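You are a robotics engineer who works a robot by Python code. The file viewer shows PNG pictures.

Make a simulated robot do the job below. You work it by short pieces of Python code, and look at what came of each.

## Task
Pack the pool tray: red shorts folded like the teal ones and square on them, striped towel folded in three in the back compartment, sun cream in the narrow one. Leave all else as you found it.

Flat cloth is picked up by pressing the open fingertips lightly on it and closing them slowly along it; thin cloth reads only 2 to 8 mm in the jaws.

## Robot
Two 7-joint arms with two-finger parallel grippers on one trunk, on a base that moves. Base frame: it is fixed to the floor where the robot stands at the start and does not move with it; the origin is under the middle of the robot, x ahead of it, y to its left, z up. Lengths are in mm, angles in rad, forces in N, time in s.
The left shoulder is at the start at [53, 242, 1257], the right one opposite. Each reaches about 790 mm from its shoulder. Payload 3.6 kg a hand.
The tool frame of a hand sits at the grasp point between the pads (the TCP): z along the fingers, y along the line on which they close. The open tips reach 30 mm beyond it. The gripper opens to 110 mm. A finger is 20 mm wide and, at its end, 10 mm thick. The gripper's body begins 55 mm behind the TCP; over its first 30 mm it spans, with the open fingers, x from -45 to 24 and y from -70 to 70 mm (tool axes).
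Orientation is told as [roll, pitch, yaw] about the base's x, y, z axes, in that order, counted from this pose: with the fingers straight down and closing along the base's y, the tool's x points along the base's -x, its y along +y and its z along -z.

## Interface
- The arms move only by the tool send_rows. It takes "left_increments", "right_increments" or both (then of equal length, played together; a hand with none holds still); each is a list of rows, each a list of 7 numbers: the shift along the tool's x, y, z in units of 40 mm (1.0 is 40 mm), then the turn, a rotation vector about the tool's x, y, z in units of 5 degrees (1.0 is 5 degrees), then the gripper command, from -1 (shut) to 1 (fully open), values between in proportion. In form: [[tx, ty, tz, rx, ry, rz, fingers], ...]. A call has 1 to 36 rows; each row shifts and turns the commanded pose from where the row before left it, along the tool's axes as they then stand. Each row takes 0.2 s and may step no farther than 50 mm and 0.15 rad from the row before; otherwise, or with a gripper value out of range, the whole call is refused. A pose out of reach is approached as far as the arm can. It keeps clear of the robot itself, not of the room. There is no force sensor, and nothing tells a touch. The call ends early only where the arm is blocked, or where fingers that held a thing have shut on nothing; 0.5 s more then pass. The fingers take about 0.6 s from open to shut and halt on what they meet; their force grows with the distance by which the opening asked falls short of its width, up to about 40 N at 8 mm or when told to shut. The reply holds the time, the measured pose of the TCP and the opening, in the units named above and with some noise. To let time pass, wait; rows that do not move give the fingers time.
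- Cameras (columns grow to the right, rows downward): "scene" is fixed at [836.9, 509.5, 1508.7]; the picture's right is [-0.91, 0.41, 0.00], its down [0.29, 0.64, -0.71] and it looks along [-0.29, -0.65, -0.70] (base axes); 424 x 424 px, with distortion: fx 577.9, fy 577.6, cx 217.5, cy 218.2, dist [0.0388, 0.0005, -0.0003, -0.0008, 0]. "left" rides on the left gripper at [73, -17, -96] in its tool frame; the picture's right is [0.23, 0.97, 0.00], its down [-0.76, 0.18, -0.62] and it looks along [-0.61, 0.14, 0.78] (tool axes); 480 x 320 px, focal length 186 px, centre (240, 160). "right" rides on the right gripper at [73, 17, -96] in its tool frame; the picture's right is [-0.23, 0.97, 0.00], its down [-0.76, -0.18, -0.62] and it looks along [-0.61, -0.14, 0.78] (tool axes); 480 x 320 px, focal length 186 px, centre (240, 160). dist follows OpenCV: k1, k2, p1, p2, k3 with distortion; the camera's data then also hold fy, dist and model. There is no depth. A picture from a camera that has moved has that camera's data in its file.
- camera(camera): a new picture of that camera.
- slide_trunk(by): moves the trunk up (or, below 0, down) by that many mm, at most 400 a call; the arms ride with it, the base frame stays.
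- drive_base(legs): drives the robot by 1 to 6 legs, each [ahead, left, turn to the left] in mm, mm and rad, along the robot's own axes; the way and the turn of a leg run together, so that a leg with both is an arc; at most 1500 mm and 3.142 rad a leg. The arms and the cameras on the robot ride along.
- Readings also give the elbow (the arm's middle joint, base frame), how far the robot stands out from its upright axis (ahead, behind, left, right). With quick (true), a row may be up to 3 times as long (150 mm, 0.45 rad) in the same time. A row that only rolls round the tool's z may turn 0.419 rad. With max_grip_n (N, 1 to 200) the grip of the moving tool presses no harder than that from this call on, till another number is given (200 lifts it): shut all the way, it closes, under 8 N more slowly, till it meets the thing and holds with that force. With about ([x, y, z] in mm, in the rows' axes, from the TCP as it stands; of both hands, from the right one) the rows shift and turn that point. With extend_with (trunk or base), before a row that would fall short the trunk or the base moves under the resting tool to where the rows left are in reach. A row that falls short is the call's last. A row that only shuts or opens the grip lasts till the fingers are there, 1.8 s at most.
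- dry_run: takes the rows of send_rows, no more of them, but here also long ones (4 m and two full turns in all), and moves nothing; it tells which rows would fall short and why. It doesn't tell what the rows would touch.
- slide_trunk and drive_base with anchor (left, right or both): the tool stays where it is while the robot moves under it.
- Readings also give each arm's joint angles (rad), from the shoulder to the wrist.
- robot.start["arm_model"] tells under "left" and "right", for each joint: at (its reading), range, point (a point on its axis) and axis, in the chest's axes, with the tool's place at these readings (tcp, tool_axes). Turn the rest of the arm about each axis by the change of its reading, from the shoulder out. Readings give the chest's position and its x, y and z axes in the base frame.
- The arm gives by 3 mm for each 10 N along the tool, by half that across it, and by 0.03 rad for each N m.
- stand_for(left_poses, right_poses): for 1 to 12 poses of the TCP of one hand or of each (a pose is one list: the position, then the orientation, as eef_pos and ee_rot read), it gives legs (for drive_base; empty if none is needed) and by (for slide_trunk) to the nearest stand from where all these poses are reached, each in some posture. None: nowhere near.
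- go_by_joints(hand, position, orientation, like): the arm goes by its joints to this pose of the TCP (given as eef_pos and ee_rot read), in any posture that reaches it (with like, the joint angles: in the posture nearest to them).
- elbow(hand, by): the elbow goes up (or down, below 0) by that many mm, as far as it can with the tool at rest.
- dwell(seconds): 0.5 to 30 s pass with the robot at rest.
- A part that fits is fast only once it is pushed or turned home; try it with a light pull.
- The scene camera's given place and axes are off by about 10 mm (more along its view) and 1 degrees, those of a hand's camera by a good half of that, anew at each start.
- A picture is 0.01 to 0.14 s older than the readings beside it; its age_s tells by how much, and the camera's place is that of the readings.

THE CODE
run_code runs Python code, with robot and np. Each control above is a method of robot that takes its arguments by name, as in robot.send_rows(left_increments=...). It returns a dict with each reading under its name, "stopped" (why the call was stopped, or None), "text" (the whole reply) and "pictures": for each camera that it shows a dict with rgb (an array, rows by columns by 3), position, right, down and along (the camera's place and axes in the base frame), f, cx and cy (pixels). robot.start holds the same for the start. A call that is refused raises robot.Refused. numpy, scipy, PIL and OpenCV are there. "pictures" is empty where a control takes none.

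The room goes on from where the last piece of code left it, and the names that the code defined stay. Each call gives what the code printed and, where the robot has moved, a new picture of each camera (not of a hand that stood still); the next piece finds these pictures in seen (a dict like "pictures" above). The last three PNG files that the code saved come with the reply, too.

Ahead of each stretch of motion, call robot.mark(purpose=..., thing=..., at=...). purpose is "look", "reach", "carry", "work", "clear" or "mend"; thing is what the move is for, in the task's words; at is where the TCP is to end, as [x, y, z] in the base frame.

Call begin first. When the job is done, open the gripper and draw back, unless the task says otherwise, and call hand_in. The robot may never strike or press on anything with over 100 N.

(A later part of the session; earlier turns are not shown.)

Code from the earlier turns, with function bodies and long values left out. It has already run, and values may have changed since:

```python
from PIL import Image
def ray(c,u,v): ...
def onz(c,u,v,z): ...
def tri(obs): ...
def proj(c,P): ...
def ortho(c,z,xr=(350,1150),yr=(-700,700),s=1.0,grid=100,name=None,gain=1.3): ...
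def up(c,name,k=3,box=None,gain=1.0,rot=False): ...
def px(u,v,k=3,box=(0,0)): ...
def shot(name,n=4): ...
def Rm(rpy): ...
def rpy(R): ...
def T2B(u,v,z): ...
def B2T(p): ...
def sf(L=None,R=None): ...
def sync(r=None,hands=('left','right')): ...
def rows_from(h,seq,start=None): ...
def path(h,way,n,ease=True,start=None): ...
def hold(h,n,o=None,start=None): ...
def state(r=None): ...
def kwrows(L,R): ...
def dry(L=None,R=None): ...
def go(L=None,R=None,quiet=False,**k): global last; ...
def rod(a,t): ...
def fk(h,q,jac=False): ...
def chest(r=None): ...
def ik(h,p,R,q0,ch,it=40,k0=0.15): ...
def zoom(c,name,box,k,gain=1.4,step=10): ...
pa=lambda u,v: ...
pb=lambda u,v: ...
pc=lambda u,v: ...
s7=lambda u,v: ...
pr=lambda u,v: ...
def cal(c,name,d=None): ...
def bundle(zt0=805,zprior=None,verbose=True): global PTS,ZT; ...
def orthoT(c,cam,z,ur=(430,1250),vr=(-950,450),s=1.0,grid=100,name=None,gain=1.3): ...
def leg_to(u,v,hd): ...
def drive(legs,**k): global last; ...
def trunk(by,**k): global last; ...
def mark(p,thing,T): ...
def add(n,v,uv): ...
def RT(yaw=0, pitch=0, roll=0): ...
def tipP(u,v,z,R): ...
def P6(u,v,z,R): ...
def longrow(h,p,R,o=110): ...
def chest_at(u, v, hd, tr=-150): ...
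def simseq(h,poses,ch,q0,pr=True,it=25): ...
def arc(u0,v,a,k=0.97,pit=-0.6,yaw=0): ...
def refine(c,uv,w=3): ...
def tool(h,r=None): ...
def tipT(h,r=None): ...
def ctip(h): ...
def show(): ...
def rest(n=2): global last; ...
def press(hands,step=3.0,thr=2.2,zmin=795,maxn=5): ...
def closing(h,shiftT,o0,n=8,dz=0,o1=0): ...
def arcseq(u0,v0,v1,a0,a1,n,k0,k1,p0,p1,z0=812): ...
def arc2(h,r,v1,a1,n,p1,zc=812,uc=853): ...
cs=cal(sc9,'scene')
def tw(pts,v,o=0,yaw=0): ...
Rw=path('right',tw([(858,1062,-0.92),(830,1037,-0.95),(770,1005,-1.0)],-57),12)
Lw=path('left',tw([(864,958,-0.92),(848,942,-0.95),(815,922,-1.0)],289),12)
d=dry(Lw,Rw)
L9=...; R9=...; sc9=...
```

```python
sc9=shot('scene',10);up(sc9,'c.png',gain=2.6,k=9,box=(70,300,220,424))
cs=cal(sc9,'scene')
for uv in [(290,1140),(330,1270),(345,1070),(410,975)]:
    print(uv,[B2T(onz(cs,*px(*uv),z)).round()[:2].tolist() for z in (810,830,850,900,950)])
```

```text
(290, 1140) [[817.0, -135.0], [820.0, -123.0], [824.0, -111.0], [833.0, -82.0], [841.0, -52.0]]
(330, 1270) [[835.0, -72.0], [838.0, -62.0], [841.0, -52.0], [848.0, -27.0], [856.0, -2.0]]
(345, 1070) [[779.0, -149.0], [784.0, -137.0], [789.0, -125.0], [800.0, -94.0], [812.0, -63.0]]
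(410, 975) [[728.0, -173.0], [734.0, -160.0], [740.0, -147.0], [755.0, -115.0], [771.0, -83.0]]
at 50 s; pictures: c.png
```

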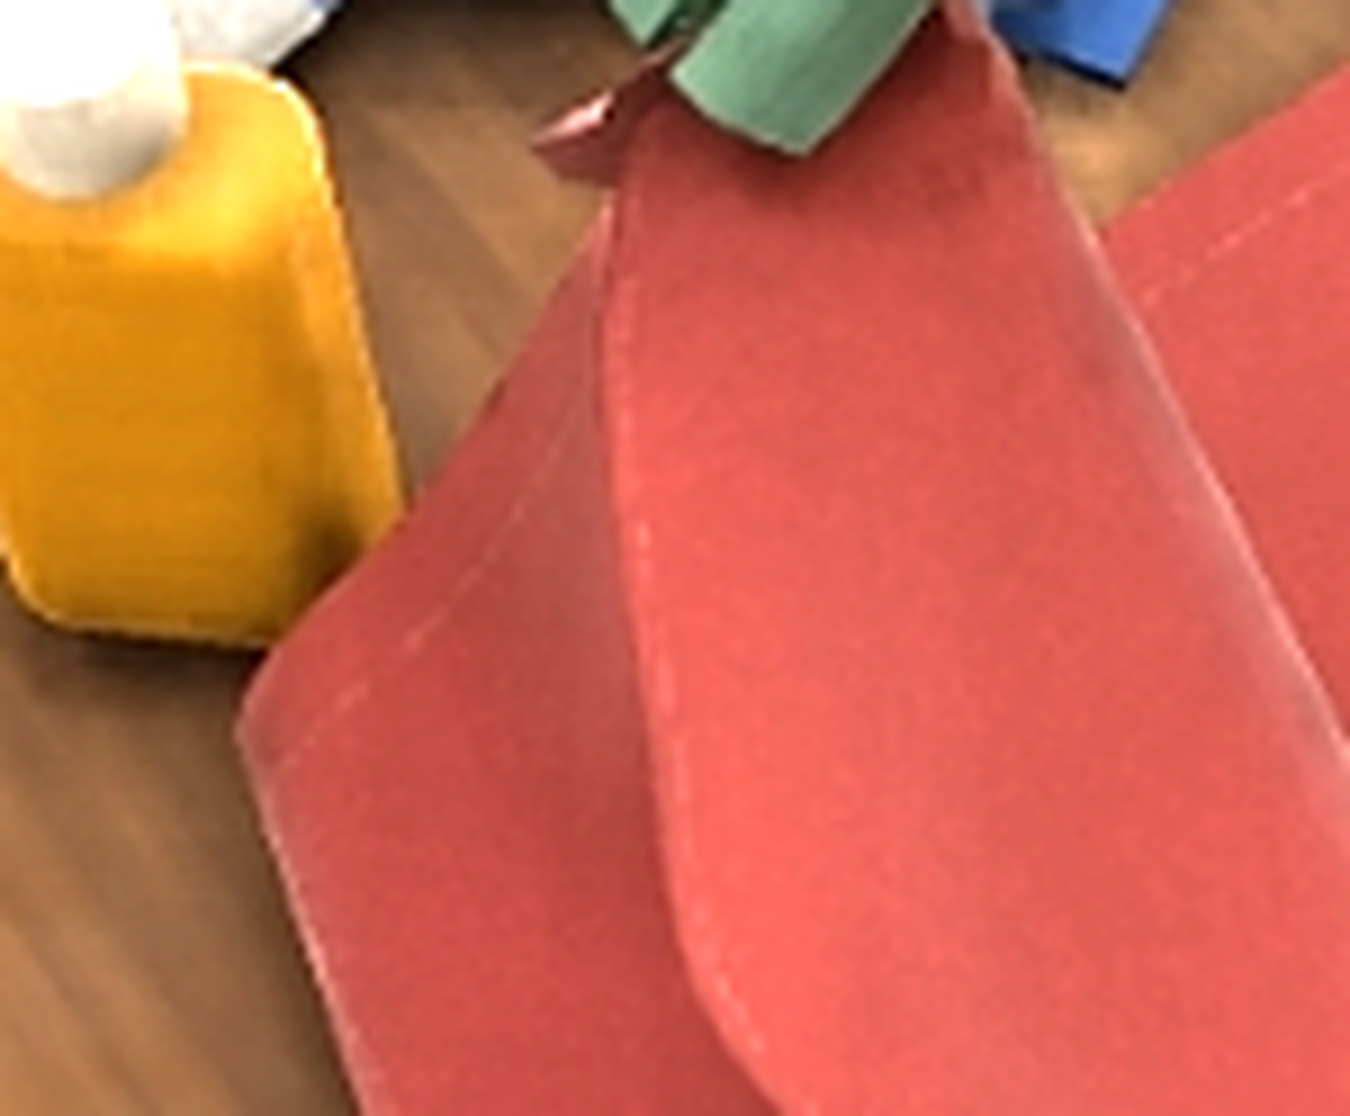

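```python
Rw=path('right',tw([(725,990,-1.02),(680,955,-1.05)],-58),7)
Lw=path('left',tw([(795,914,-1.02),(772,897,-1.05)],289),7)
d=dry(Lw,Rw)
if 'every row' in d['text']:
    mark('work','red shorts',(654,-58,970))
    go(Lw,Rw);show()
    L9=shot('left');R9=shot('right');sc9=shot('scene');up(L9,'a.png',rot=True,gain=1.8,k=2);up(R9,'b.png',rot=True,gain=1.4,k=2);up(sc9,'c.png',gain=2.2,k=5,box=(70,220,380,424))
```

```text
every row is in reach
left T [745.  289.9 911.9] rpy [-0.002 -1.054  0.262] open 4.6 | cmd-meas [ 1.1 -0.6  0. ] q [ 1.66  0.8  -1.71  1.93  0.66 -1.28  1.88] elb [ 433.  532. 1066.]
right T [652.4 -57.3 970.6] rpy [-0.003 -1.043  0.271] open 4.0 | cmd-meas [ 1.7 -0.3 -0.7] q [ 1.72  0.76 -1.63  2.33  1.03 -1.92  2.24] elb [ 469. -346. 1083.]
base T [109.7  78.1] 0.297 chest [ 191.   81. 1108.] [0.9318, 0.2826, -0.2276] t 51.5 stopped None [670.0, 300.0, 510.0, 500.0] [-221.0, 542.0]
left tip [771.1 289.8 897.1] cmd [772. 289. 897.] open 4.6 rpy [-0.002 -1.054  0.262]
right tip [678.3 -57.2 955.5] cmd [680. -58. 955.] open 4.0 rpy [-0.003 -1.043  0.271]
at 52 s; pictures: scene, right, left, a.png, b.png, c.png
```

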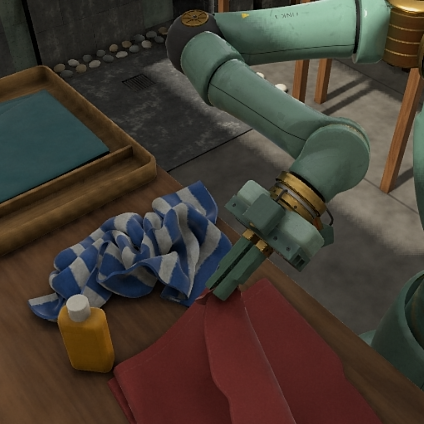

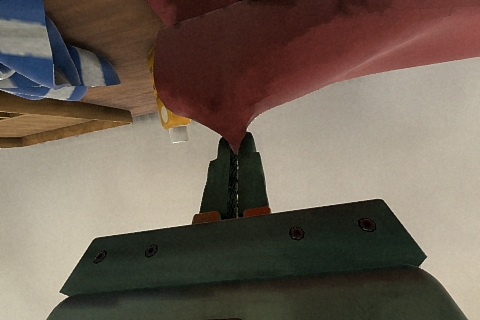

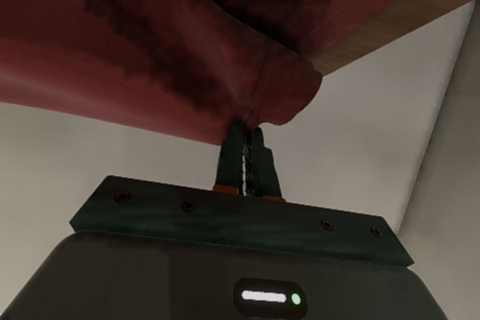

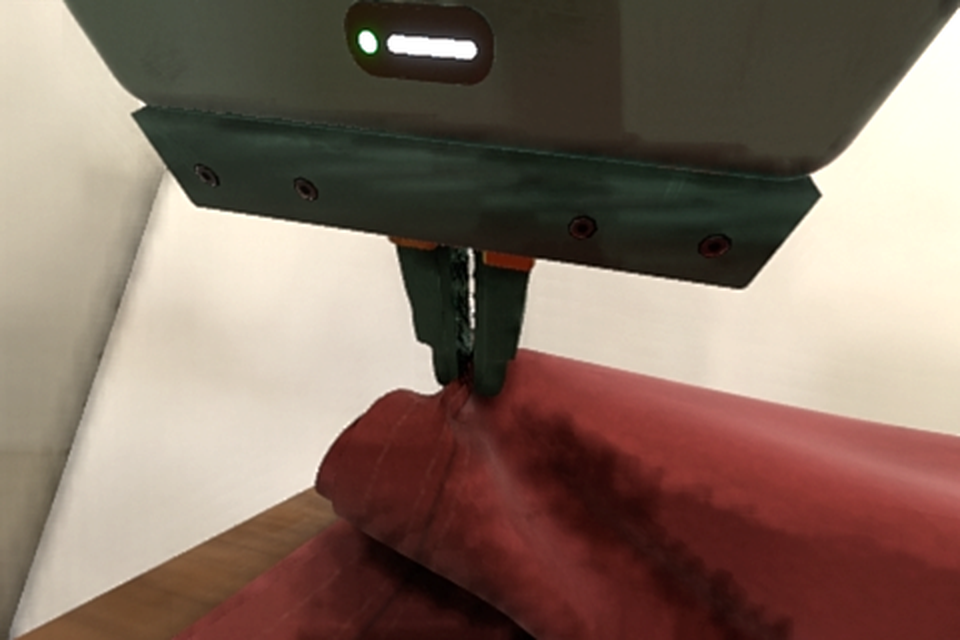

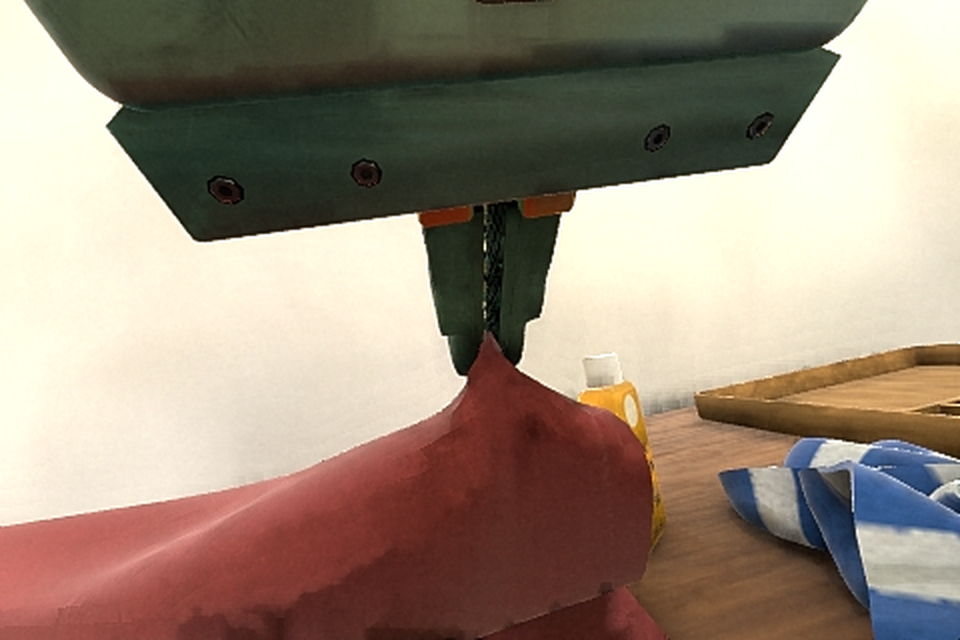

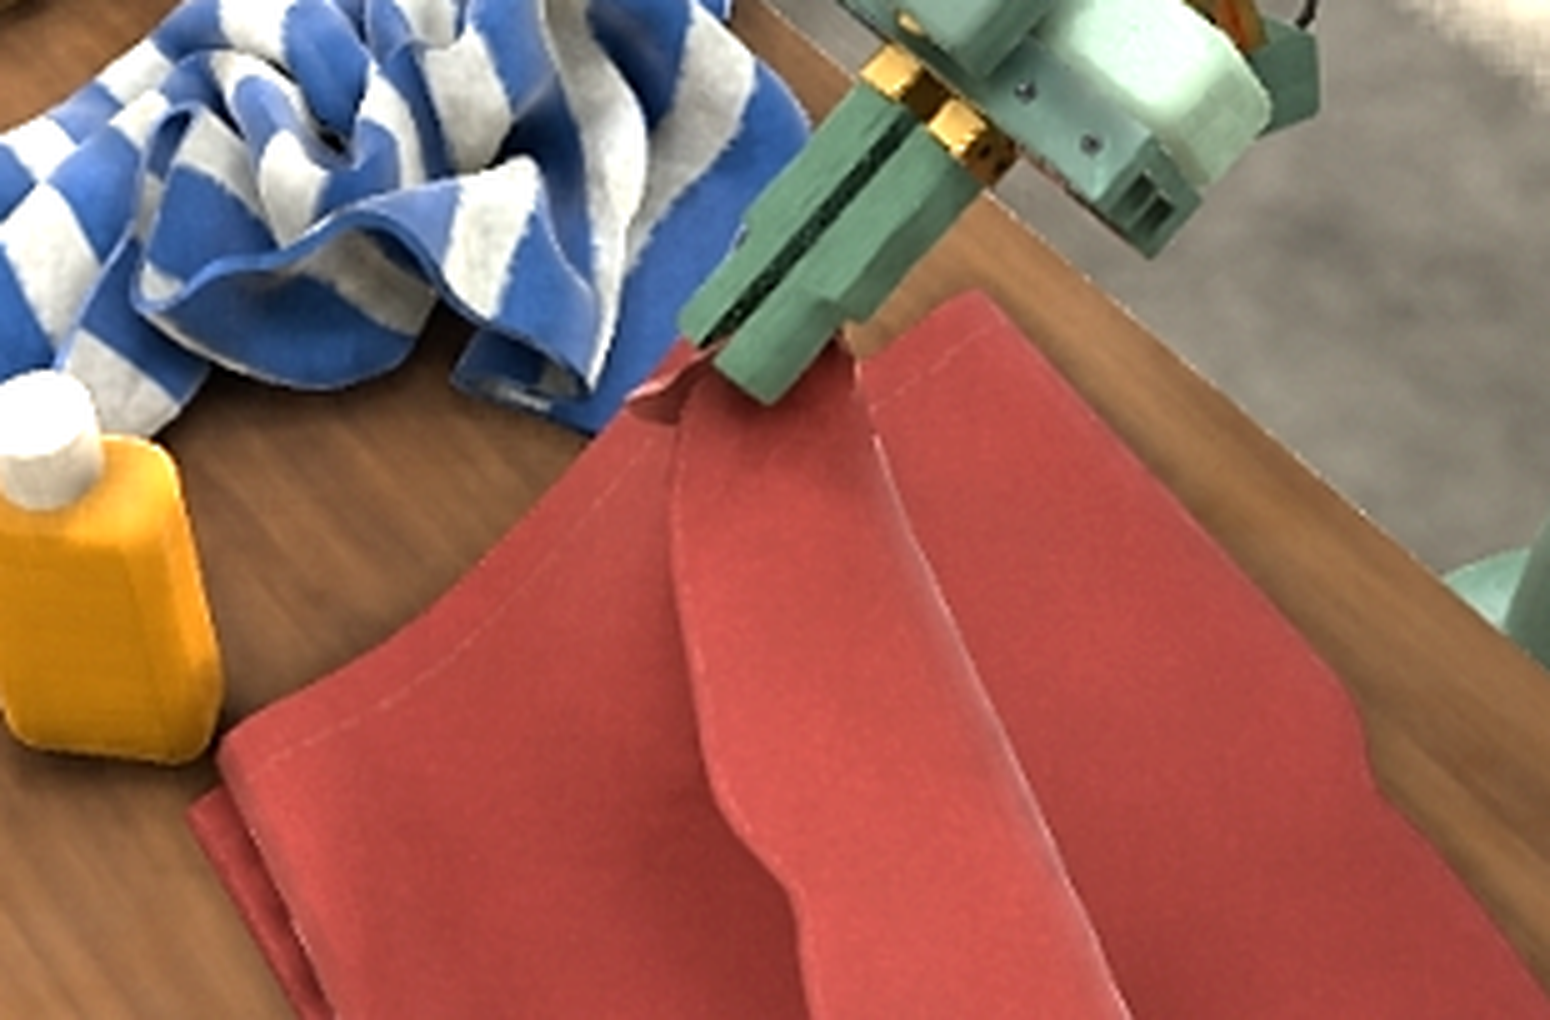

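```python
Rw=path('right',tw([(650,908,-1.05)],-58),5);Lw=path('left',tw([(756,876,-1.05)],289),5)
mark('work','red shorts',(624,-58,923))
go(Lw,Rw,quiet=True)
Rw=path('right',tw([(642,908,-1.05)],-62,o=45),4);Lw=path('left',tw([(748,878,-1.05)],293,o=45),4)
Rw+=path('right',tw([(590,935,-0.8),(545,1010,-0.35)],-70,o=60),9,start=Rw[-1]);Lw+=path('left',tw([(680,915,-0.8),(610,1030,-0.25)],270,o=60),9,start=Lw[-1])
d=dry(Lw,Rw)
if 'every row' in d['text']:
    mark('clear','red shorts',(535,-70,1038))
    go(Lw,Rw);show()
    L9=shot('left');R9=shot('right');sc9=shot('scene');up(L9,'a.png',rot=True,gain=1.8,k=3);up(R9,'b.png',rot=True,gain=1.4,k=3);up(sc9,'c.png',gain=2.2,k=5,box=(70,220,400,424))
```

```text
right hand would fall short: row 7, 8, 9 (row 7: joint 4 at its end (1 is at the shoulder); short by 16.0 mm and 0.07 rad; another posture of the arm reaches the last pose; with extend_with the robot looks for a place from which the rows are in reach)
at 53 s; pictures: scene, right, left
```

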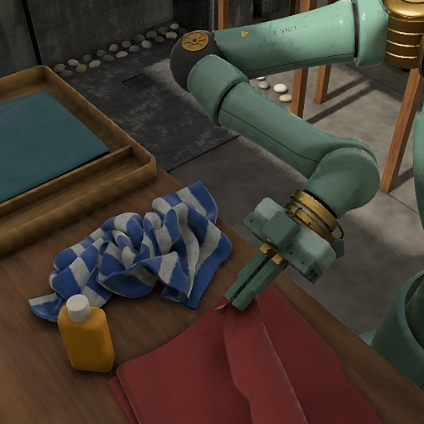

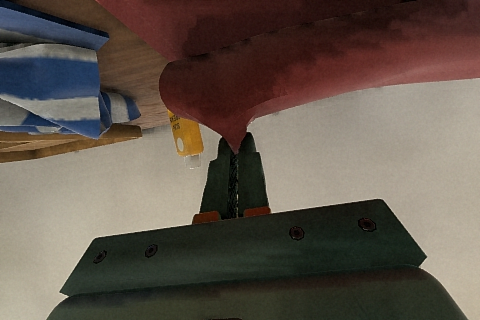

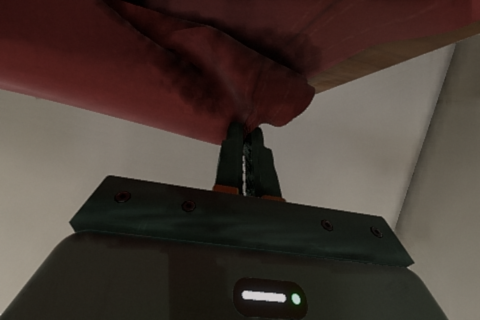

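```python
Rw=path('right',tw([(642,908,-1.02)],-62,o=45),4);Lw=path('left',tw([(748,878,-1.02)],293,o=45),4)
Rw+=path('right',tw([(605,930,-0.7),(575,1030,-0.15)],-70,o=60),10,start=Rw[-1]);Lw+=path('left',tw([(685,910,-0.7),(630,1040,-0.1)],250,o=60),10,start=Lw[-1])
d=dry(Lw,Rw)
if 'every row' in d['text']:
    mark('clear','red shorts',(570,-70,1060))
    go(Lw,Rw);show()
    L9=shot('left');R9=shot('right');sc9=shot('scene');up(L9,'a.png',rot=True,gain=1.8,k=3);up(R9,'b.png',rot=True,gain=1.4,k=3);up(sc9,'c.png',gain=2.2,k=5,box=(70,220,400,424))
```

```text
every row is in reach
left T [ 626.2  249.9 1070.3] rpy [ 0.002 -0.101  0.262] open 59.5 | cmd-meas [ 0.7  0.3 -0.4] q [ 2.24  0.62 -1.66  1.71  2.53 -2.01  1.72] elb [ 445.  486. 1216.]
right T [ 569.9  -69.7 1059.3] rpy [ 0.    -0.154  0.269] open 59.9 | cmd-meas [ 0.6 -0.1  0.4] q [ 2.16  0.74 -1.5   2.04  2.51 -2.08  2.05] elb [ 457. -341. 1193.]
base T [109.7  78.1] 0.297 chest [ 192.   80. 1107.] [0.9315, 0.2825, -0.2289] t 57.9 stopped None [560.0, 300.0, 460.0, 490.0] [-221.0, 542.0]
left tip [ 629.2  250.  1040.5] cmd [ 630.  250. 1040.] open 59.5 rpy [ 0.002 -0.101  0.262]
right tip [ 574.5  -69.7 1029.7] cmd [ 575.  -70. 1030.] open 59.9 rpy [ 0.    -0.154  0.269]
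at 58 s; pictures: scene, right, left, a.png, b.png, c.png
```

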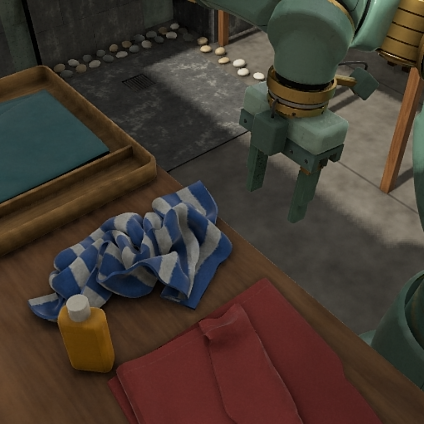

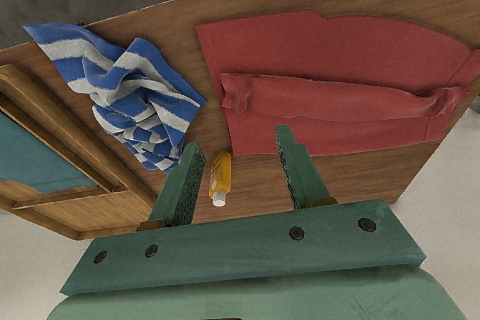

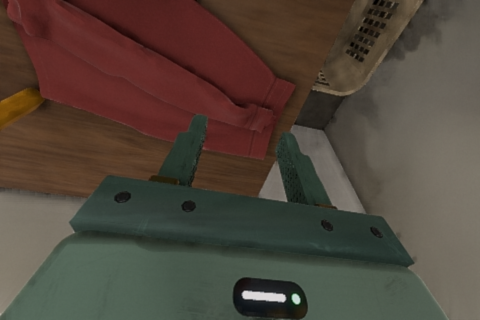

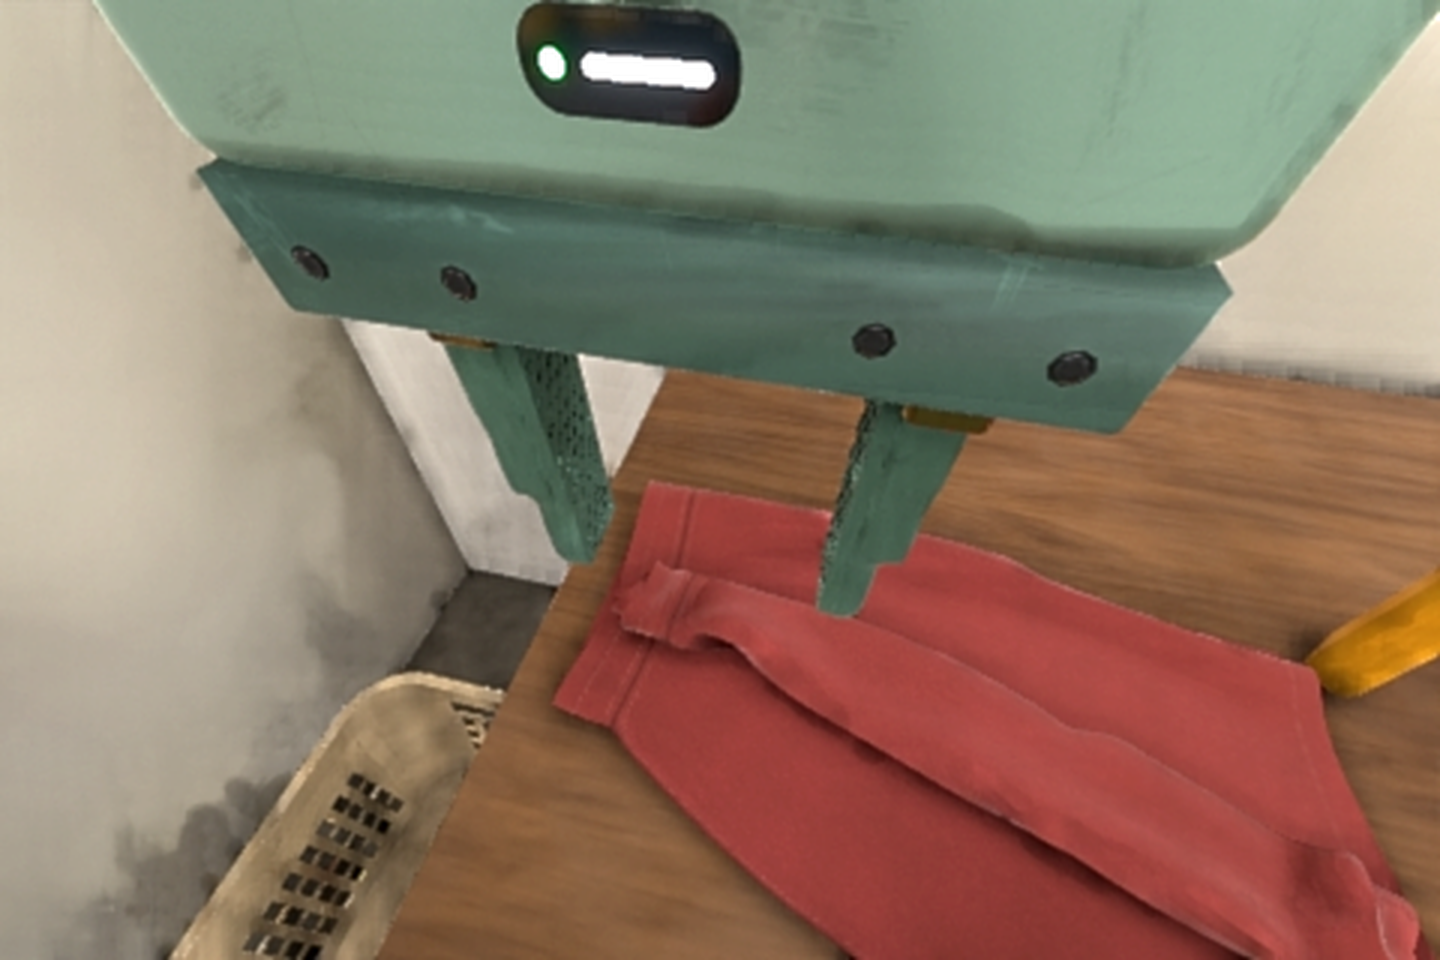

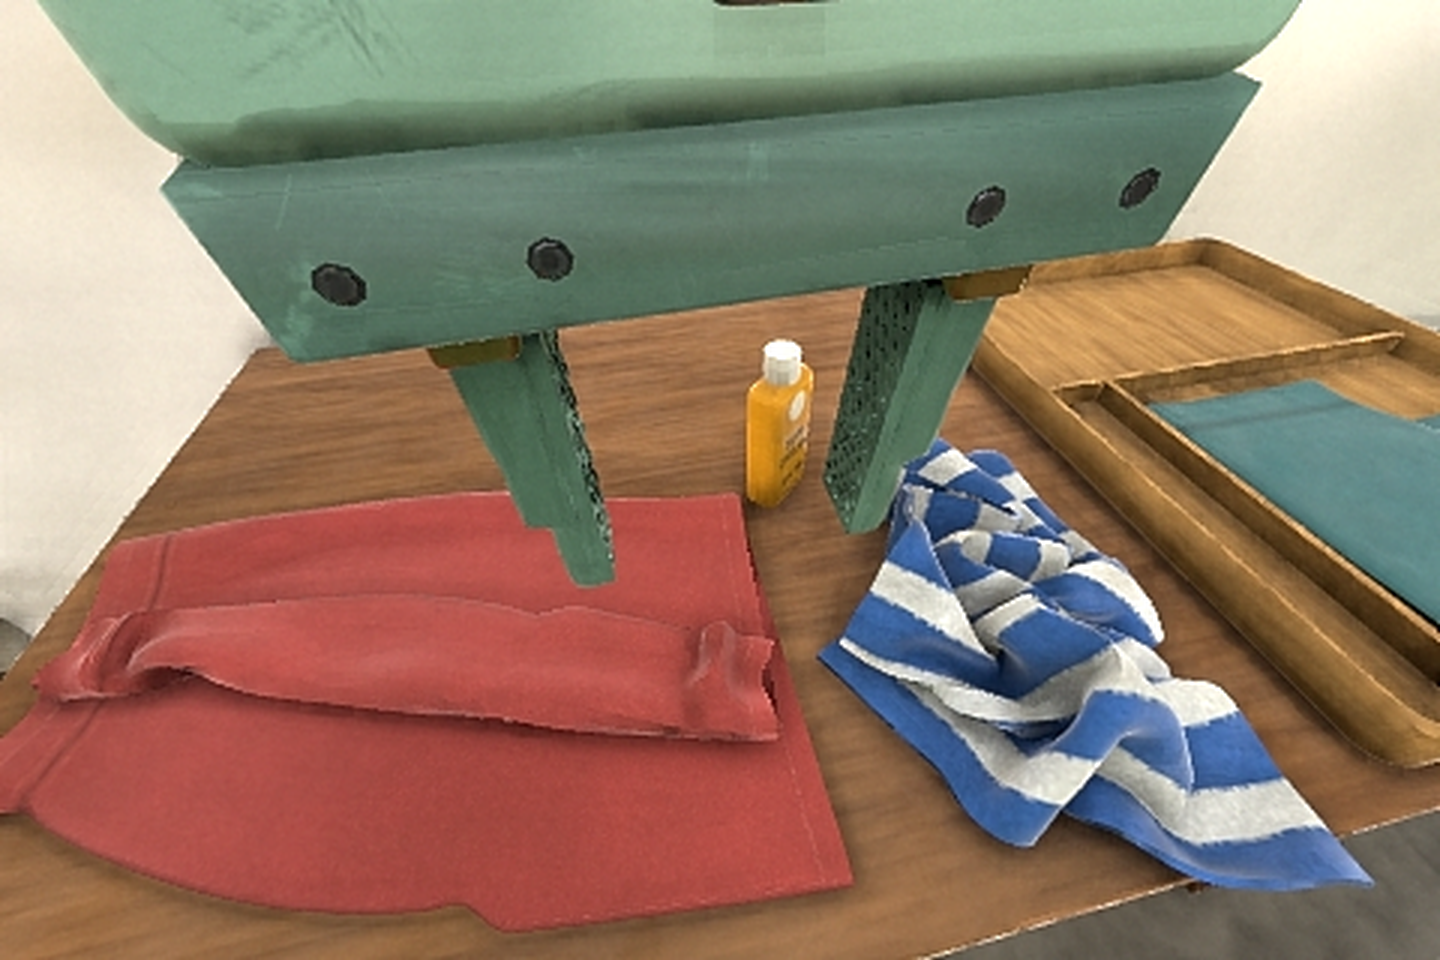

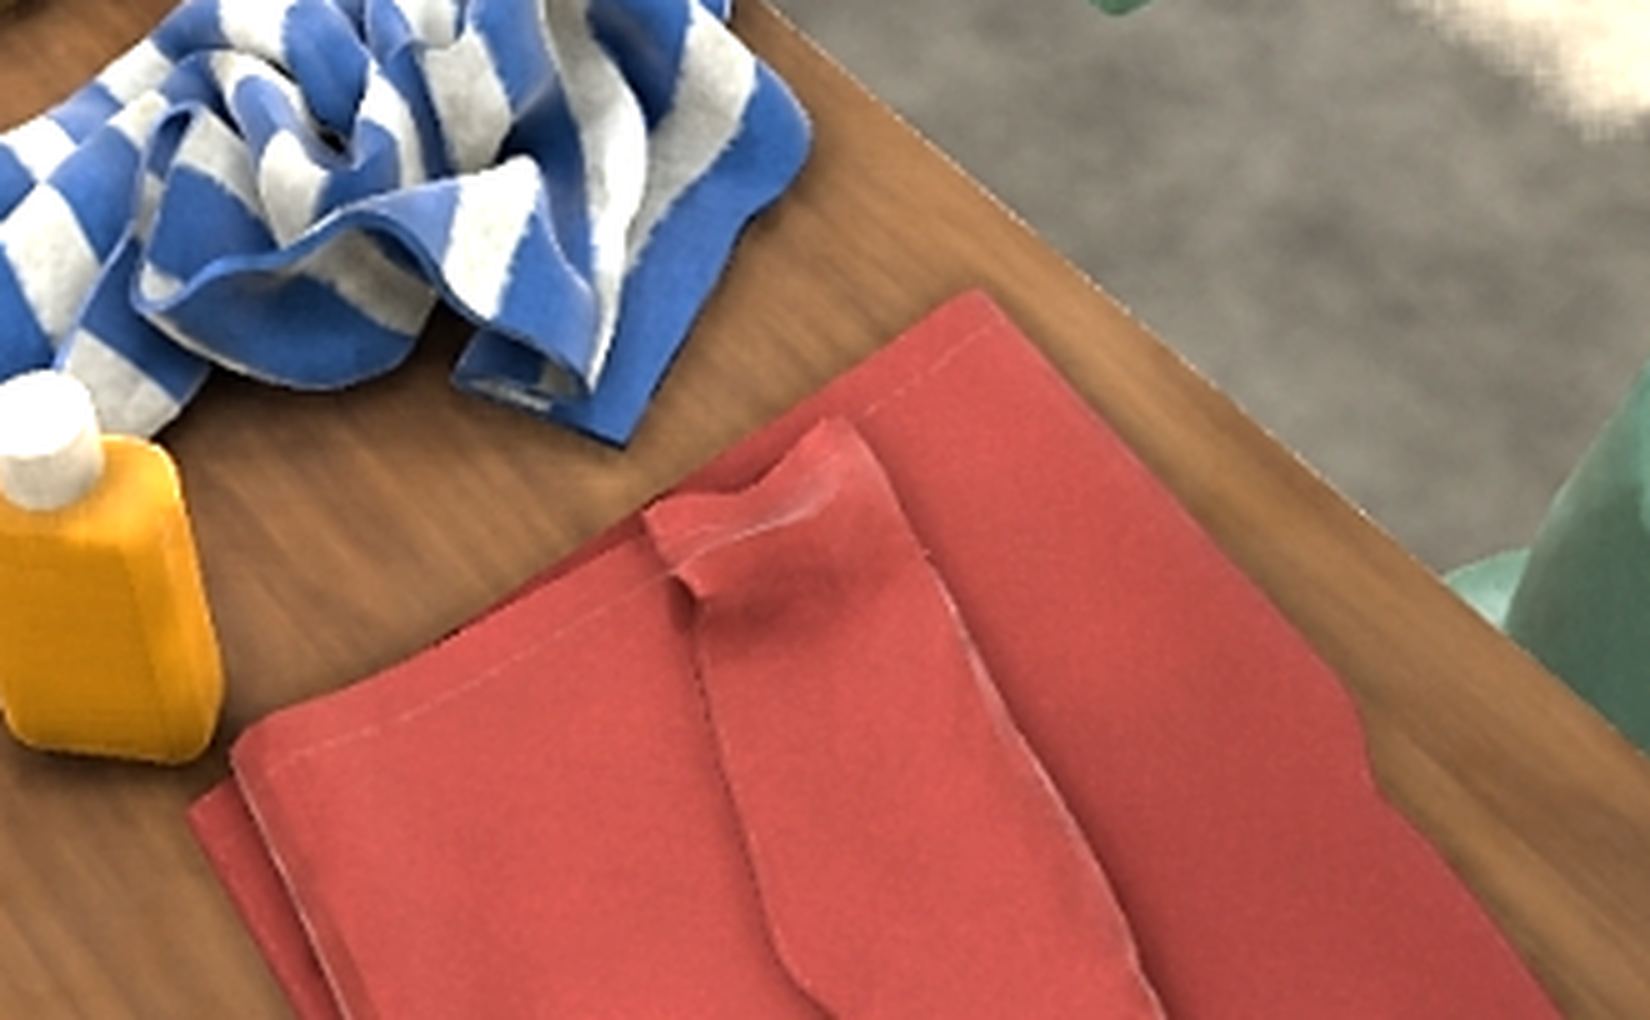

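```python
L9=shot('left',8);R9=shot('right',8);sc9=shot('scene',8)
cL,cR,cs=cal(L9,'left'),cal(R9,'right'),cal(sc9,'scene')
s5=lambda u,v:px(u,v,5,(70,220))
def T3(*o):
    p,e=tri(o);return B2T(p).round(1),e
print('lower hem corner',T3((cs,*s5(980,290)),(cR,*pr(852,884))))
print('strip corner',T3((cs,*s5(642,512)),(cR,*pr(778,640))))
print('strip fold hem',T3((cs,*s5(828,418)),(cR,*pr(779,738))))
print('strip notch',T3((cs,*s5(785,968)),(cR,*pr(575,607)),(cL,*pr(1112,735))))
print('top inner',T3((cs,*s5(235,745)),(cR,*pr(738,494)),(cL,*pr(1317,672))))
print('pleat',T3((cs,*s5(680,572)),(cR,*pr(718,622))))
print('waist seam corner',T3((cL,*pr(648,482)),(cR,*pr(112,545))))
print('waist strip corner',T3((cL,*pr(657,562)),(cR,*pr(92,620))))
print('waist band strip',T3((cL,*pr(668,642)),(cR,*pr(97,697))))
for z,n in ((818,'a.png'),):
    a=orthoT(R9,'right',z,ur=(480,900),vr=(-200,420),s=2,grid=50,gain=1.5);b=orthoT(L9,'left',z,ur=(480,900),vr=(-200,420),s=2,grid=50,gain=1.9)
    Image.fromarray(a).save('a.png');Image.fromarray(b).save('b.png')
```

```text
lower hem corner (array([ 525.4, -118. ,  806.5]), [1.8, 1.8])
strip corner (array([ 658.6, -118.8,  812.1]), [0.1, 0.1])
strip fold hem (array([ 597.8, -103.5,  816.9]), [3.6, 3.6])
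strip notch (array([716.4,  12. , 813.8]), [0.6, 0.8, 1.1])
top inner (array([ 788.4, -125.1,  822.6]), [2.0, 1.7, 3.1])
pleat (array([670.2, -83.3, 831.6]), [2.4, 2.4])
waist seam corner (array([839.6, 349.7, 834.5]), [0.1, 0.1])
waist strip corner (array([760.6, 317.4, 840. ]), [0.3, 0.3])
waist band strip (array([707.8, 294.6, 828.7]), [0.0, 0.0])
at 58 s; pictures: a.png, b.png
```

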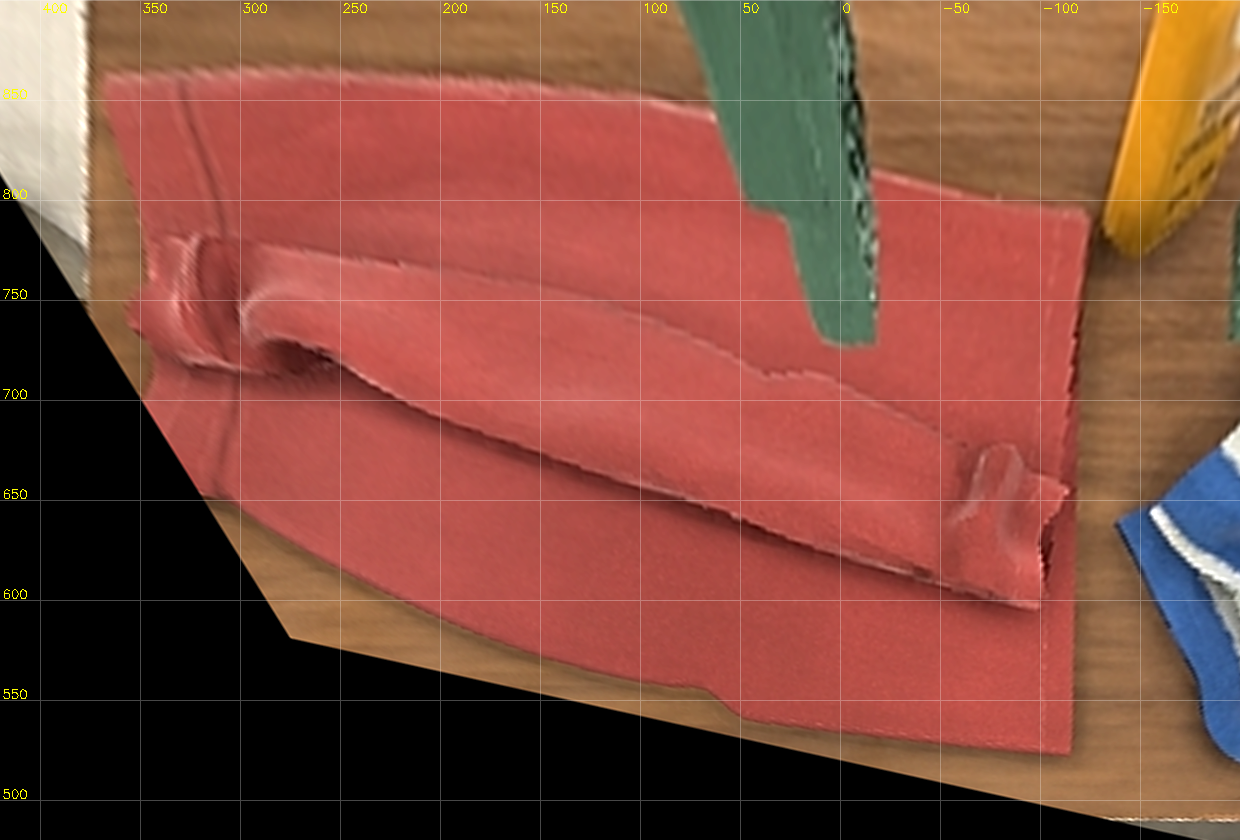

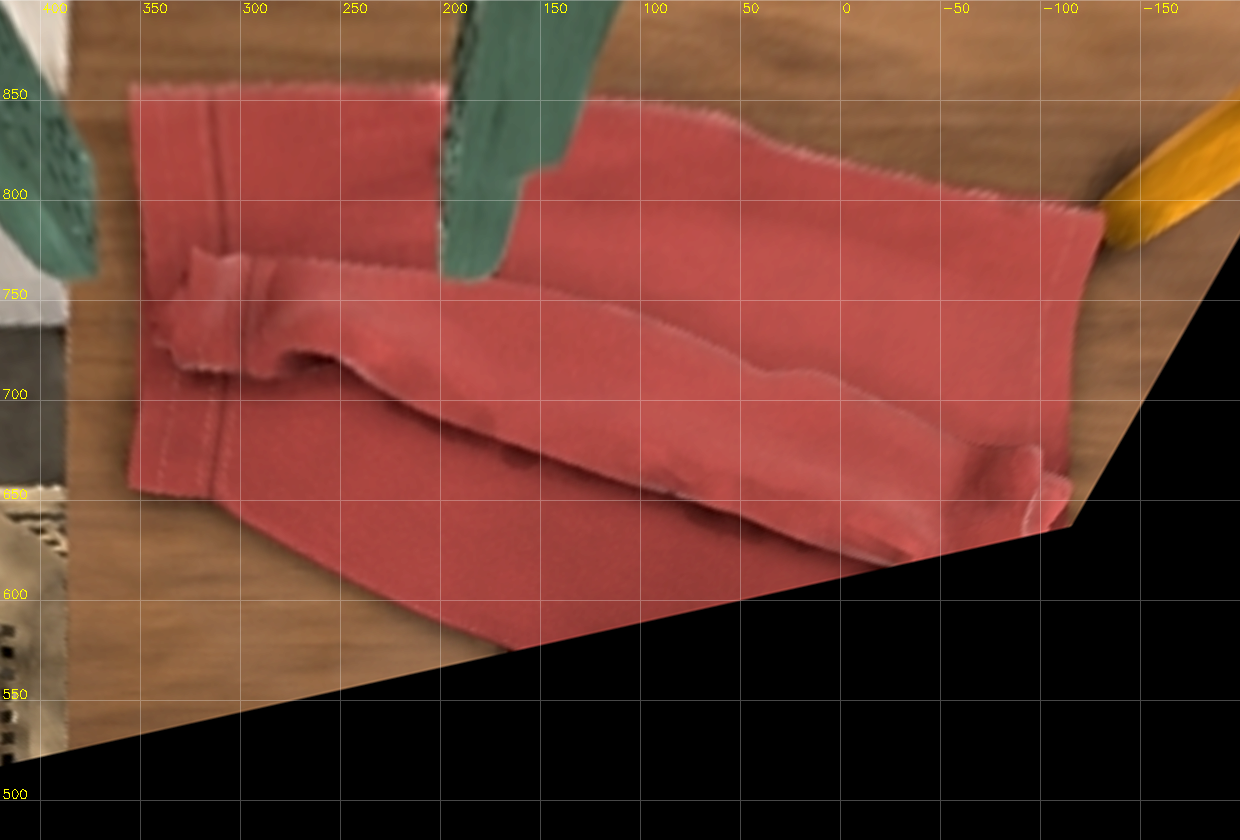

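```python
RL=RT(-0.08,-0.15);RR=RT(-0.33,-0.1)
Lw=path('left',[(tipP(770,245,900,RL),RL,108),(tipP(787,243,814,RL),RL,110)],11)
Rw=path('right',[(tipP(700,-32,900,RR),RR,108),(tipP(715,-32,813,RR),RR,110)],11)
d=dry(Lw,Rw)
if 'every row' in d['text']:
    mark('mend','red shorts',(712,-32,843))
    go(Lw+Lw[-1:],Rw+Rw[-1:],quiet=True);show()
    L9=shot('left');R9=shot('right');sc9=shot('scene');up(L9,'a.png',rot=True,gain=1.8,k=3,box=(40,0,440,200));up(R9,'b.png',rot=True,gain=1.6,k=3,box=(40,0,440,200));up(sc9,'c.png',gain=2.2,k=4,box=(70,220,400,424))
```

```text
every row is in reach
left tip [785.9 243.3 813.7] cmd [787. 243. 814.] open 109.4 rpy [-0.002 -0.152  0.184]
right tip [714.  -31.1 813.2] cmd [715. -32. 813.] open 107.9 rpy [ 0.003 -0.098 -0.067]
at 61 s; pictures: scene, right, left, a.png, b.png, c.png
```

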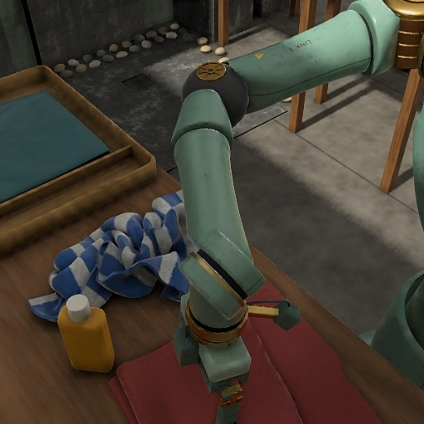

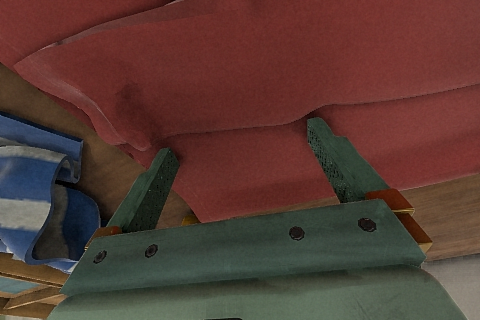

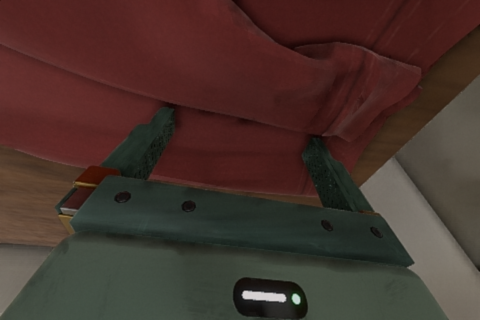

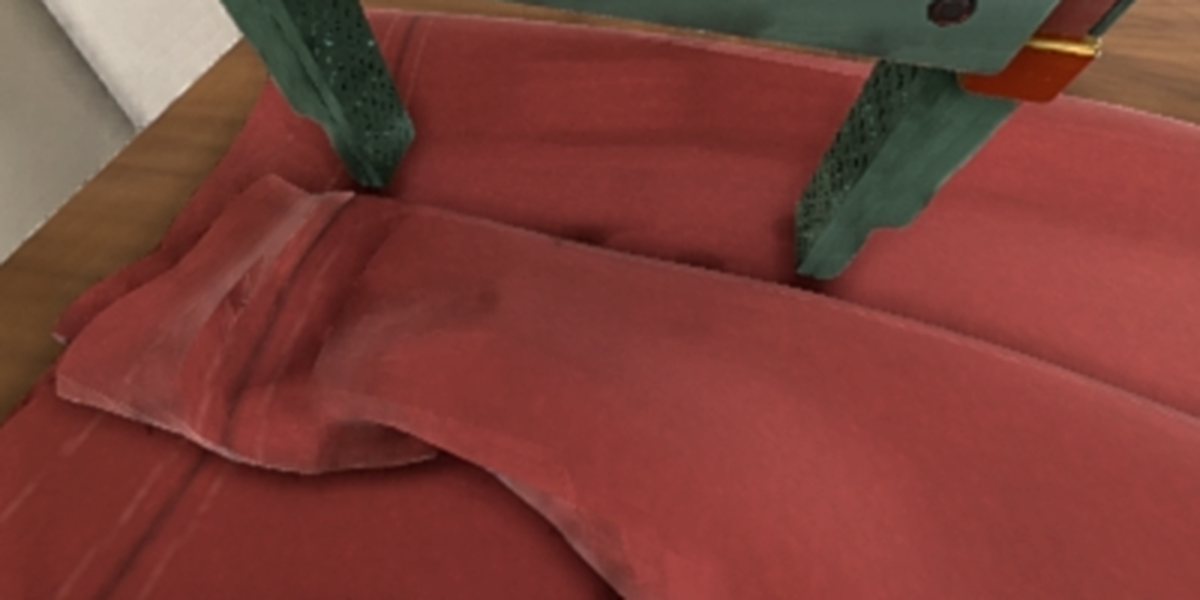

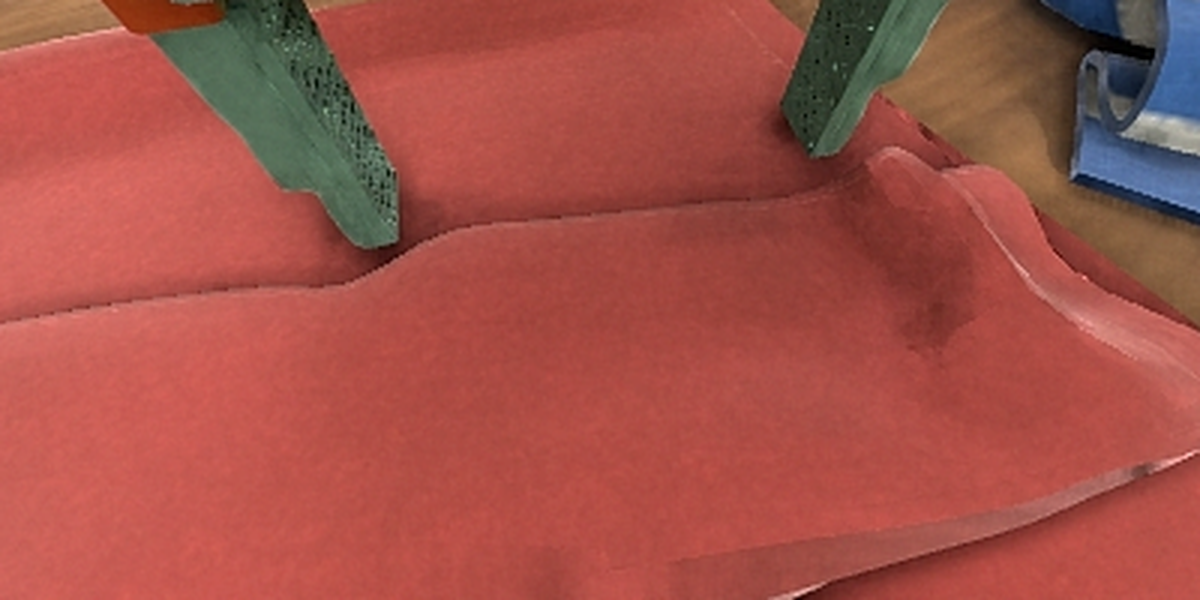

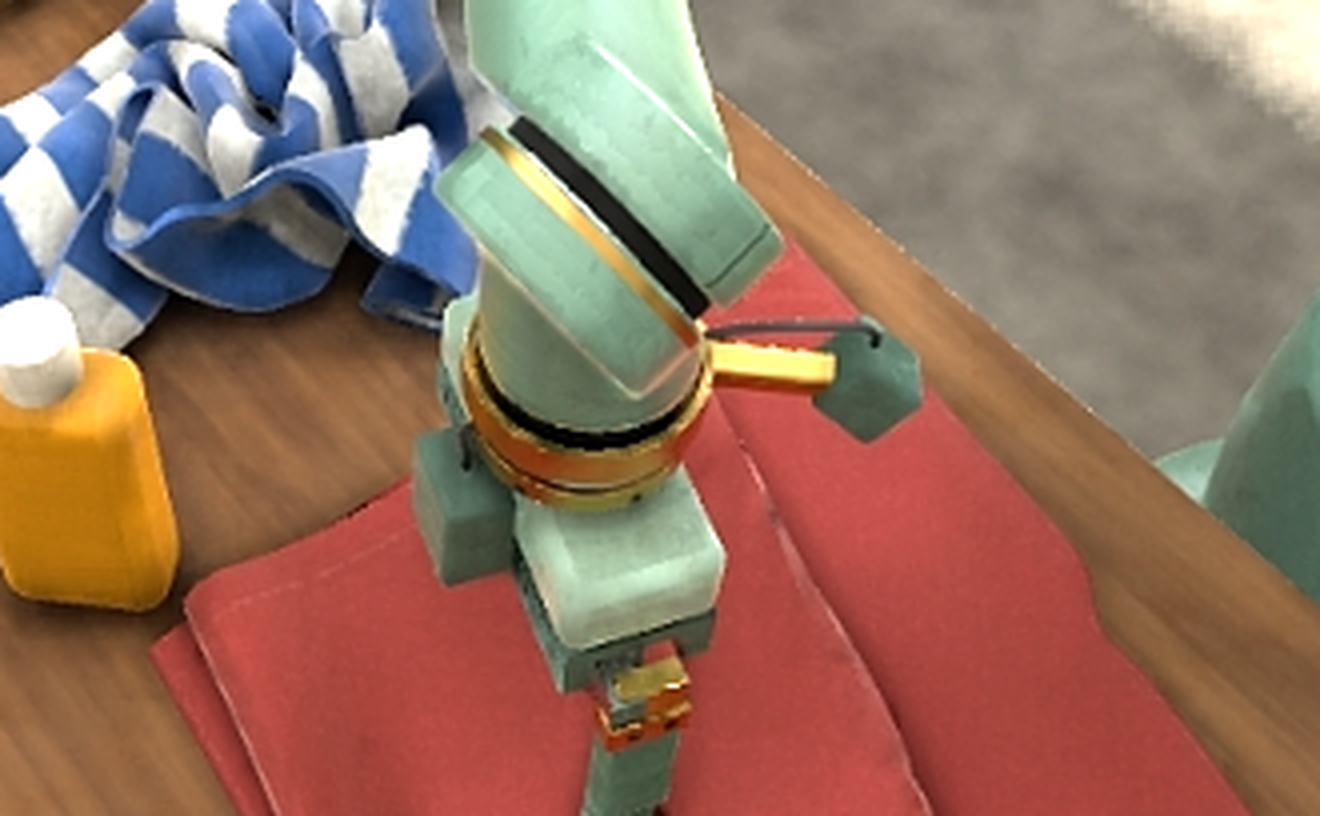

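```python
RL=RT(-0.12,-0.1);RR=RT(-0.3,-0.05)
Lw=path('left',[(tipP(735,252,813,RL),RL,110)],6)
Rw=path('right',[(tipP(660,-26,812.5,RR),RR,110)],6)
mark('mend','red shorts',(660,-26,843))
go(Lw,Rw,quiet=True);show()
def pics(gl=1.8,gr=1.6,box=(70,220,400,424),k=4):
    global L9,R9,sc9
    L9=shot('left');R9=shot('right');sc9=shot('scene');up(L9,'a.png',rot=True,gain=gl,k=3,box=(20,0,460,210));up(R9,'b.png',rot=True,gain=gr,k=3,box=(20,0,460,210));up(sc9,'c.png',gain=2.1,k=k,box=box)
pics()
```

```text
left tip [734.1 252.2 813.2] cmd [735. 252. 813.] open 109.4 rpy [ 0.    -0.105  0.146]
right tip [658.8 -25.4 813. ] cmd [660.  -26.  812.5] open 107.9 rpy [ 0.002 -0.052 -0.036]
at 63 s; pictures: scene, right, left, a.png, b.png, c.png
```

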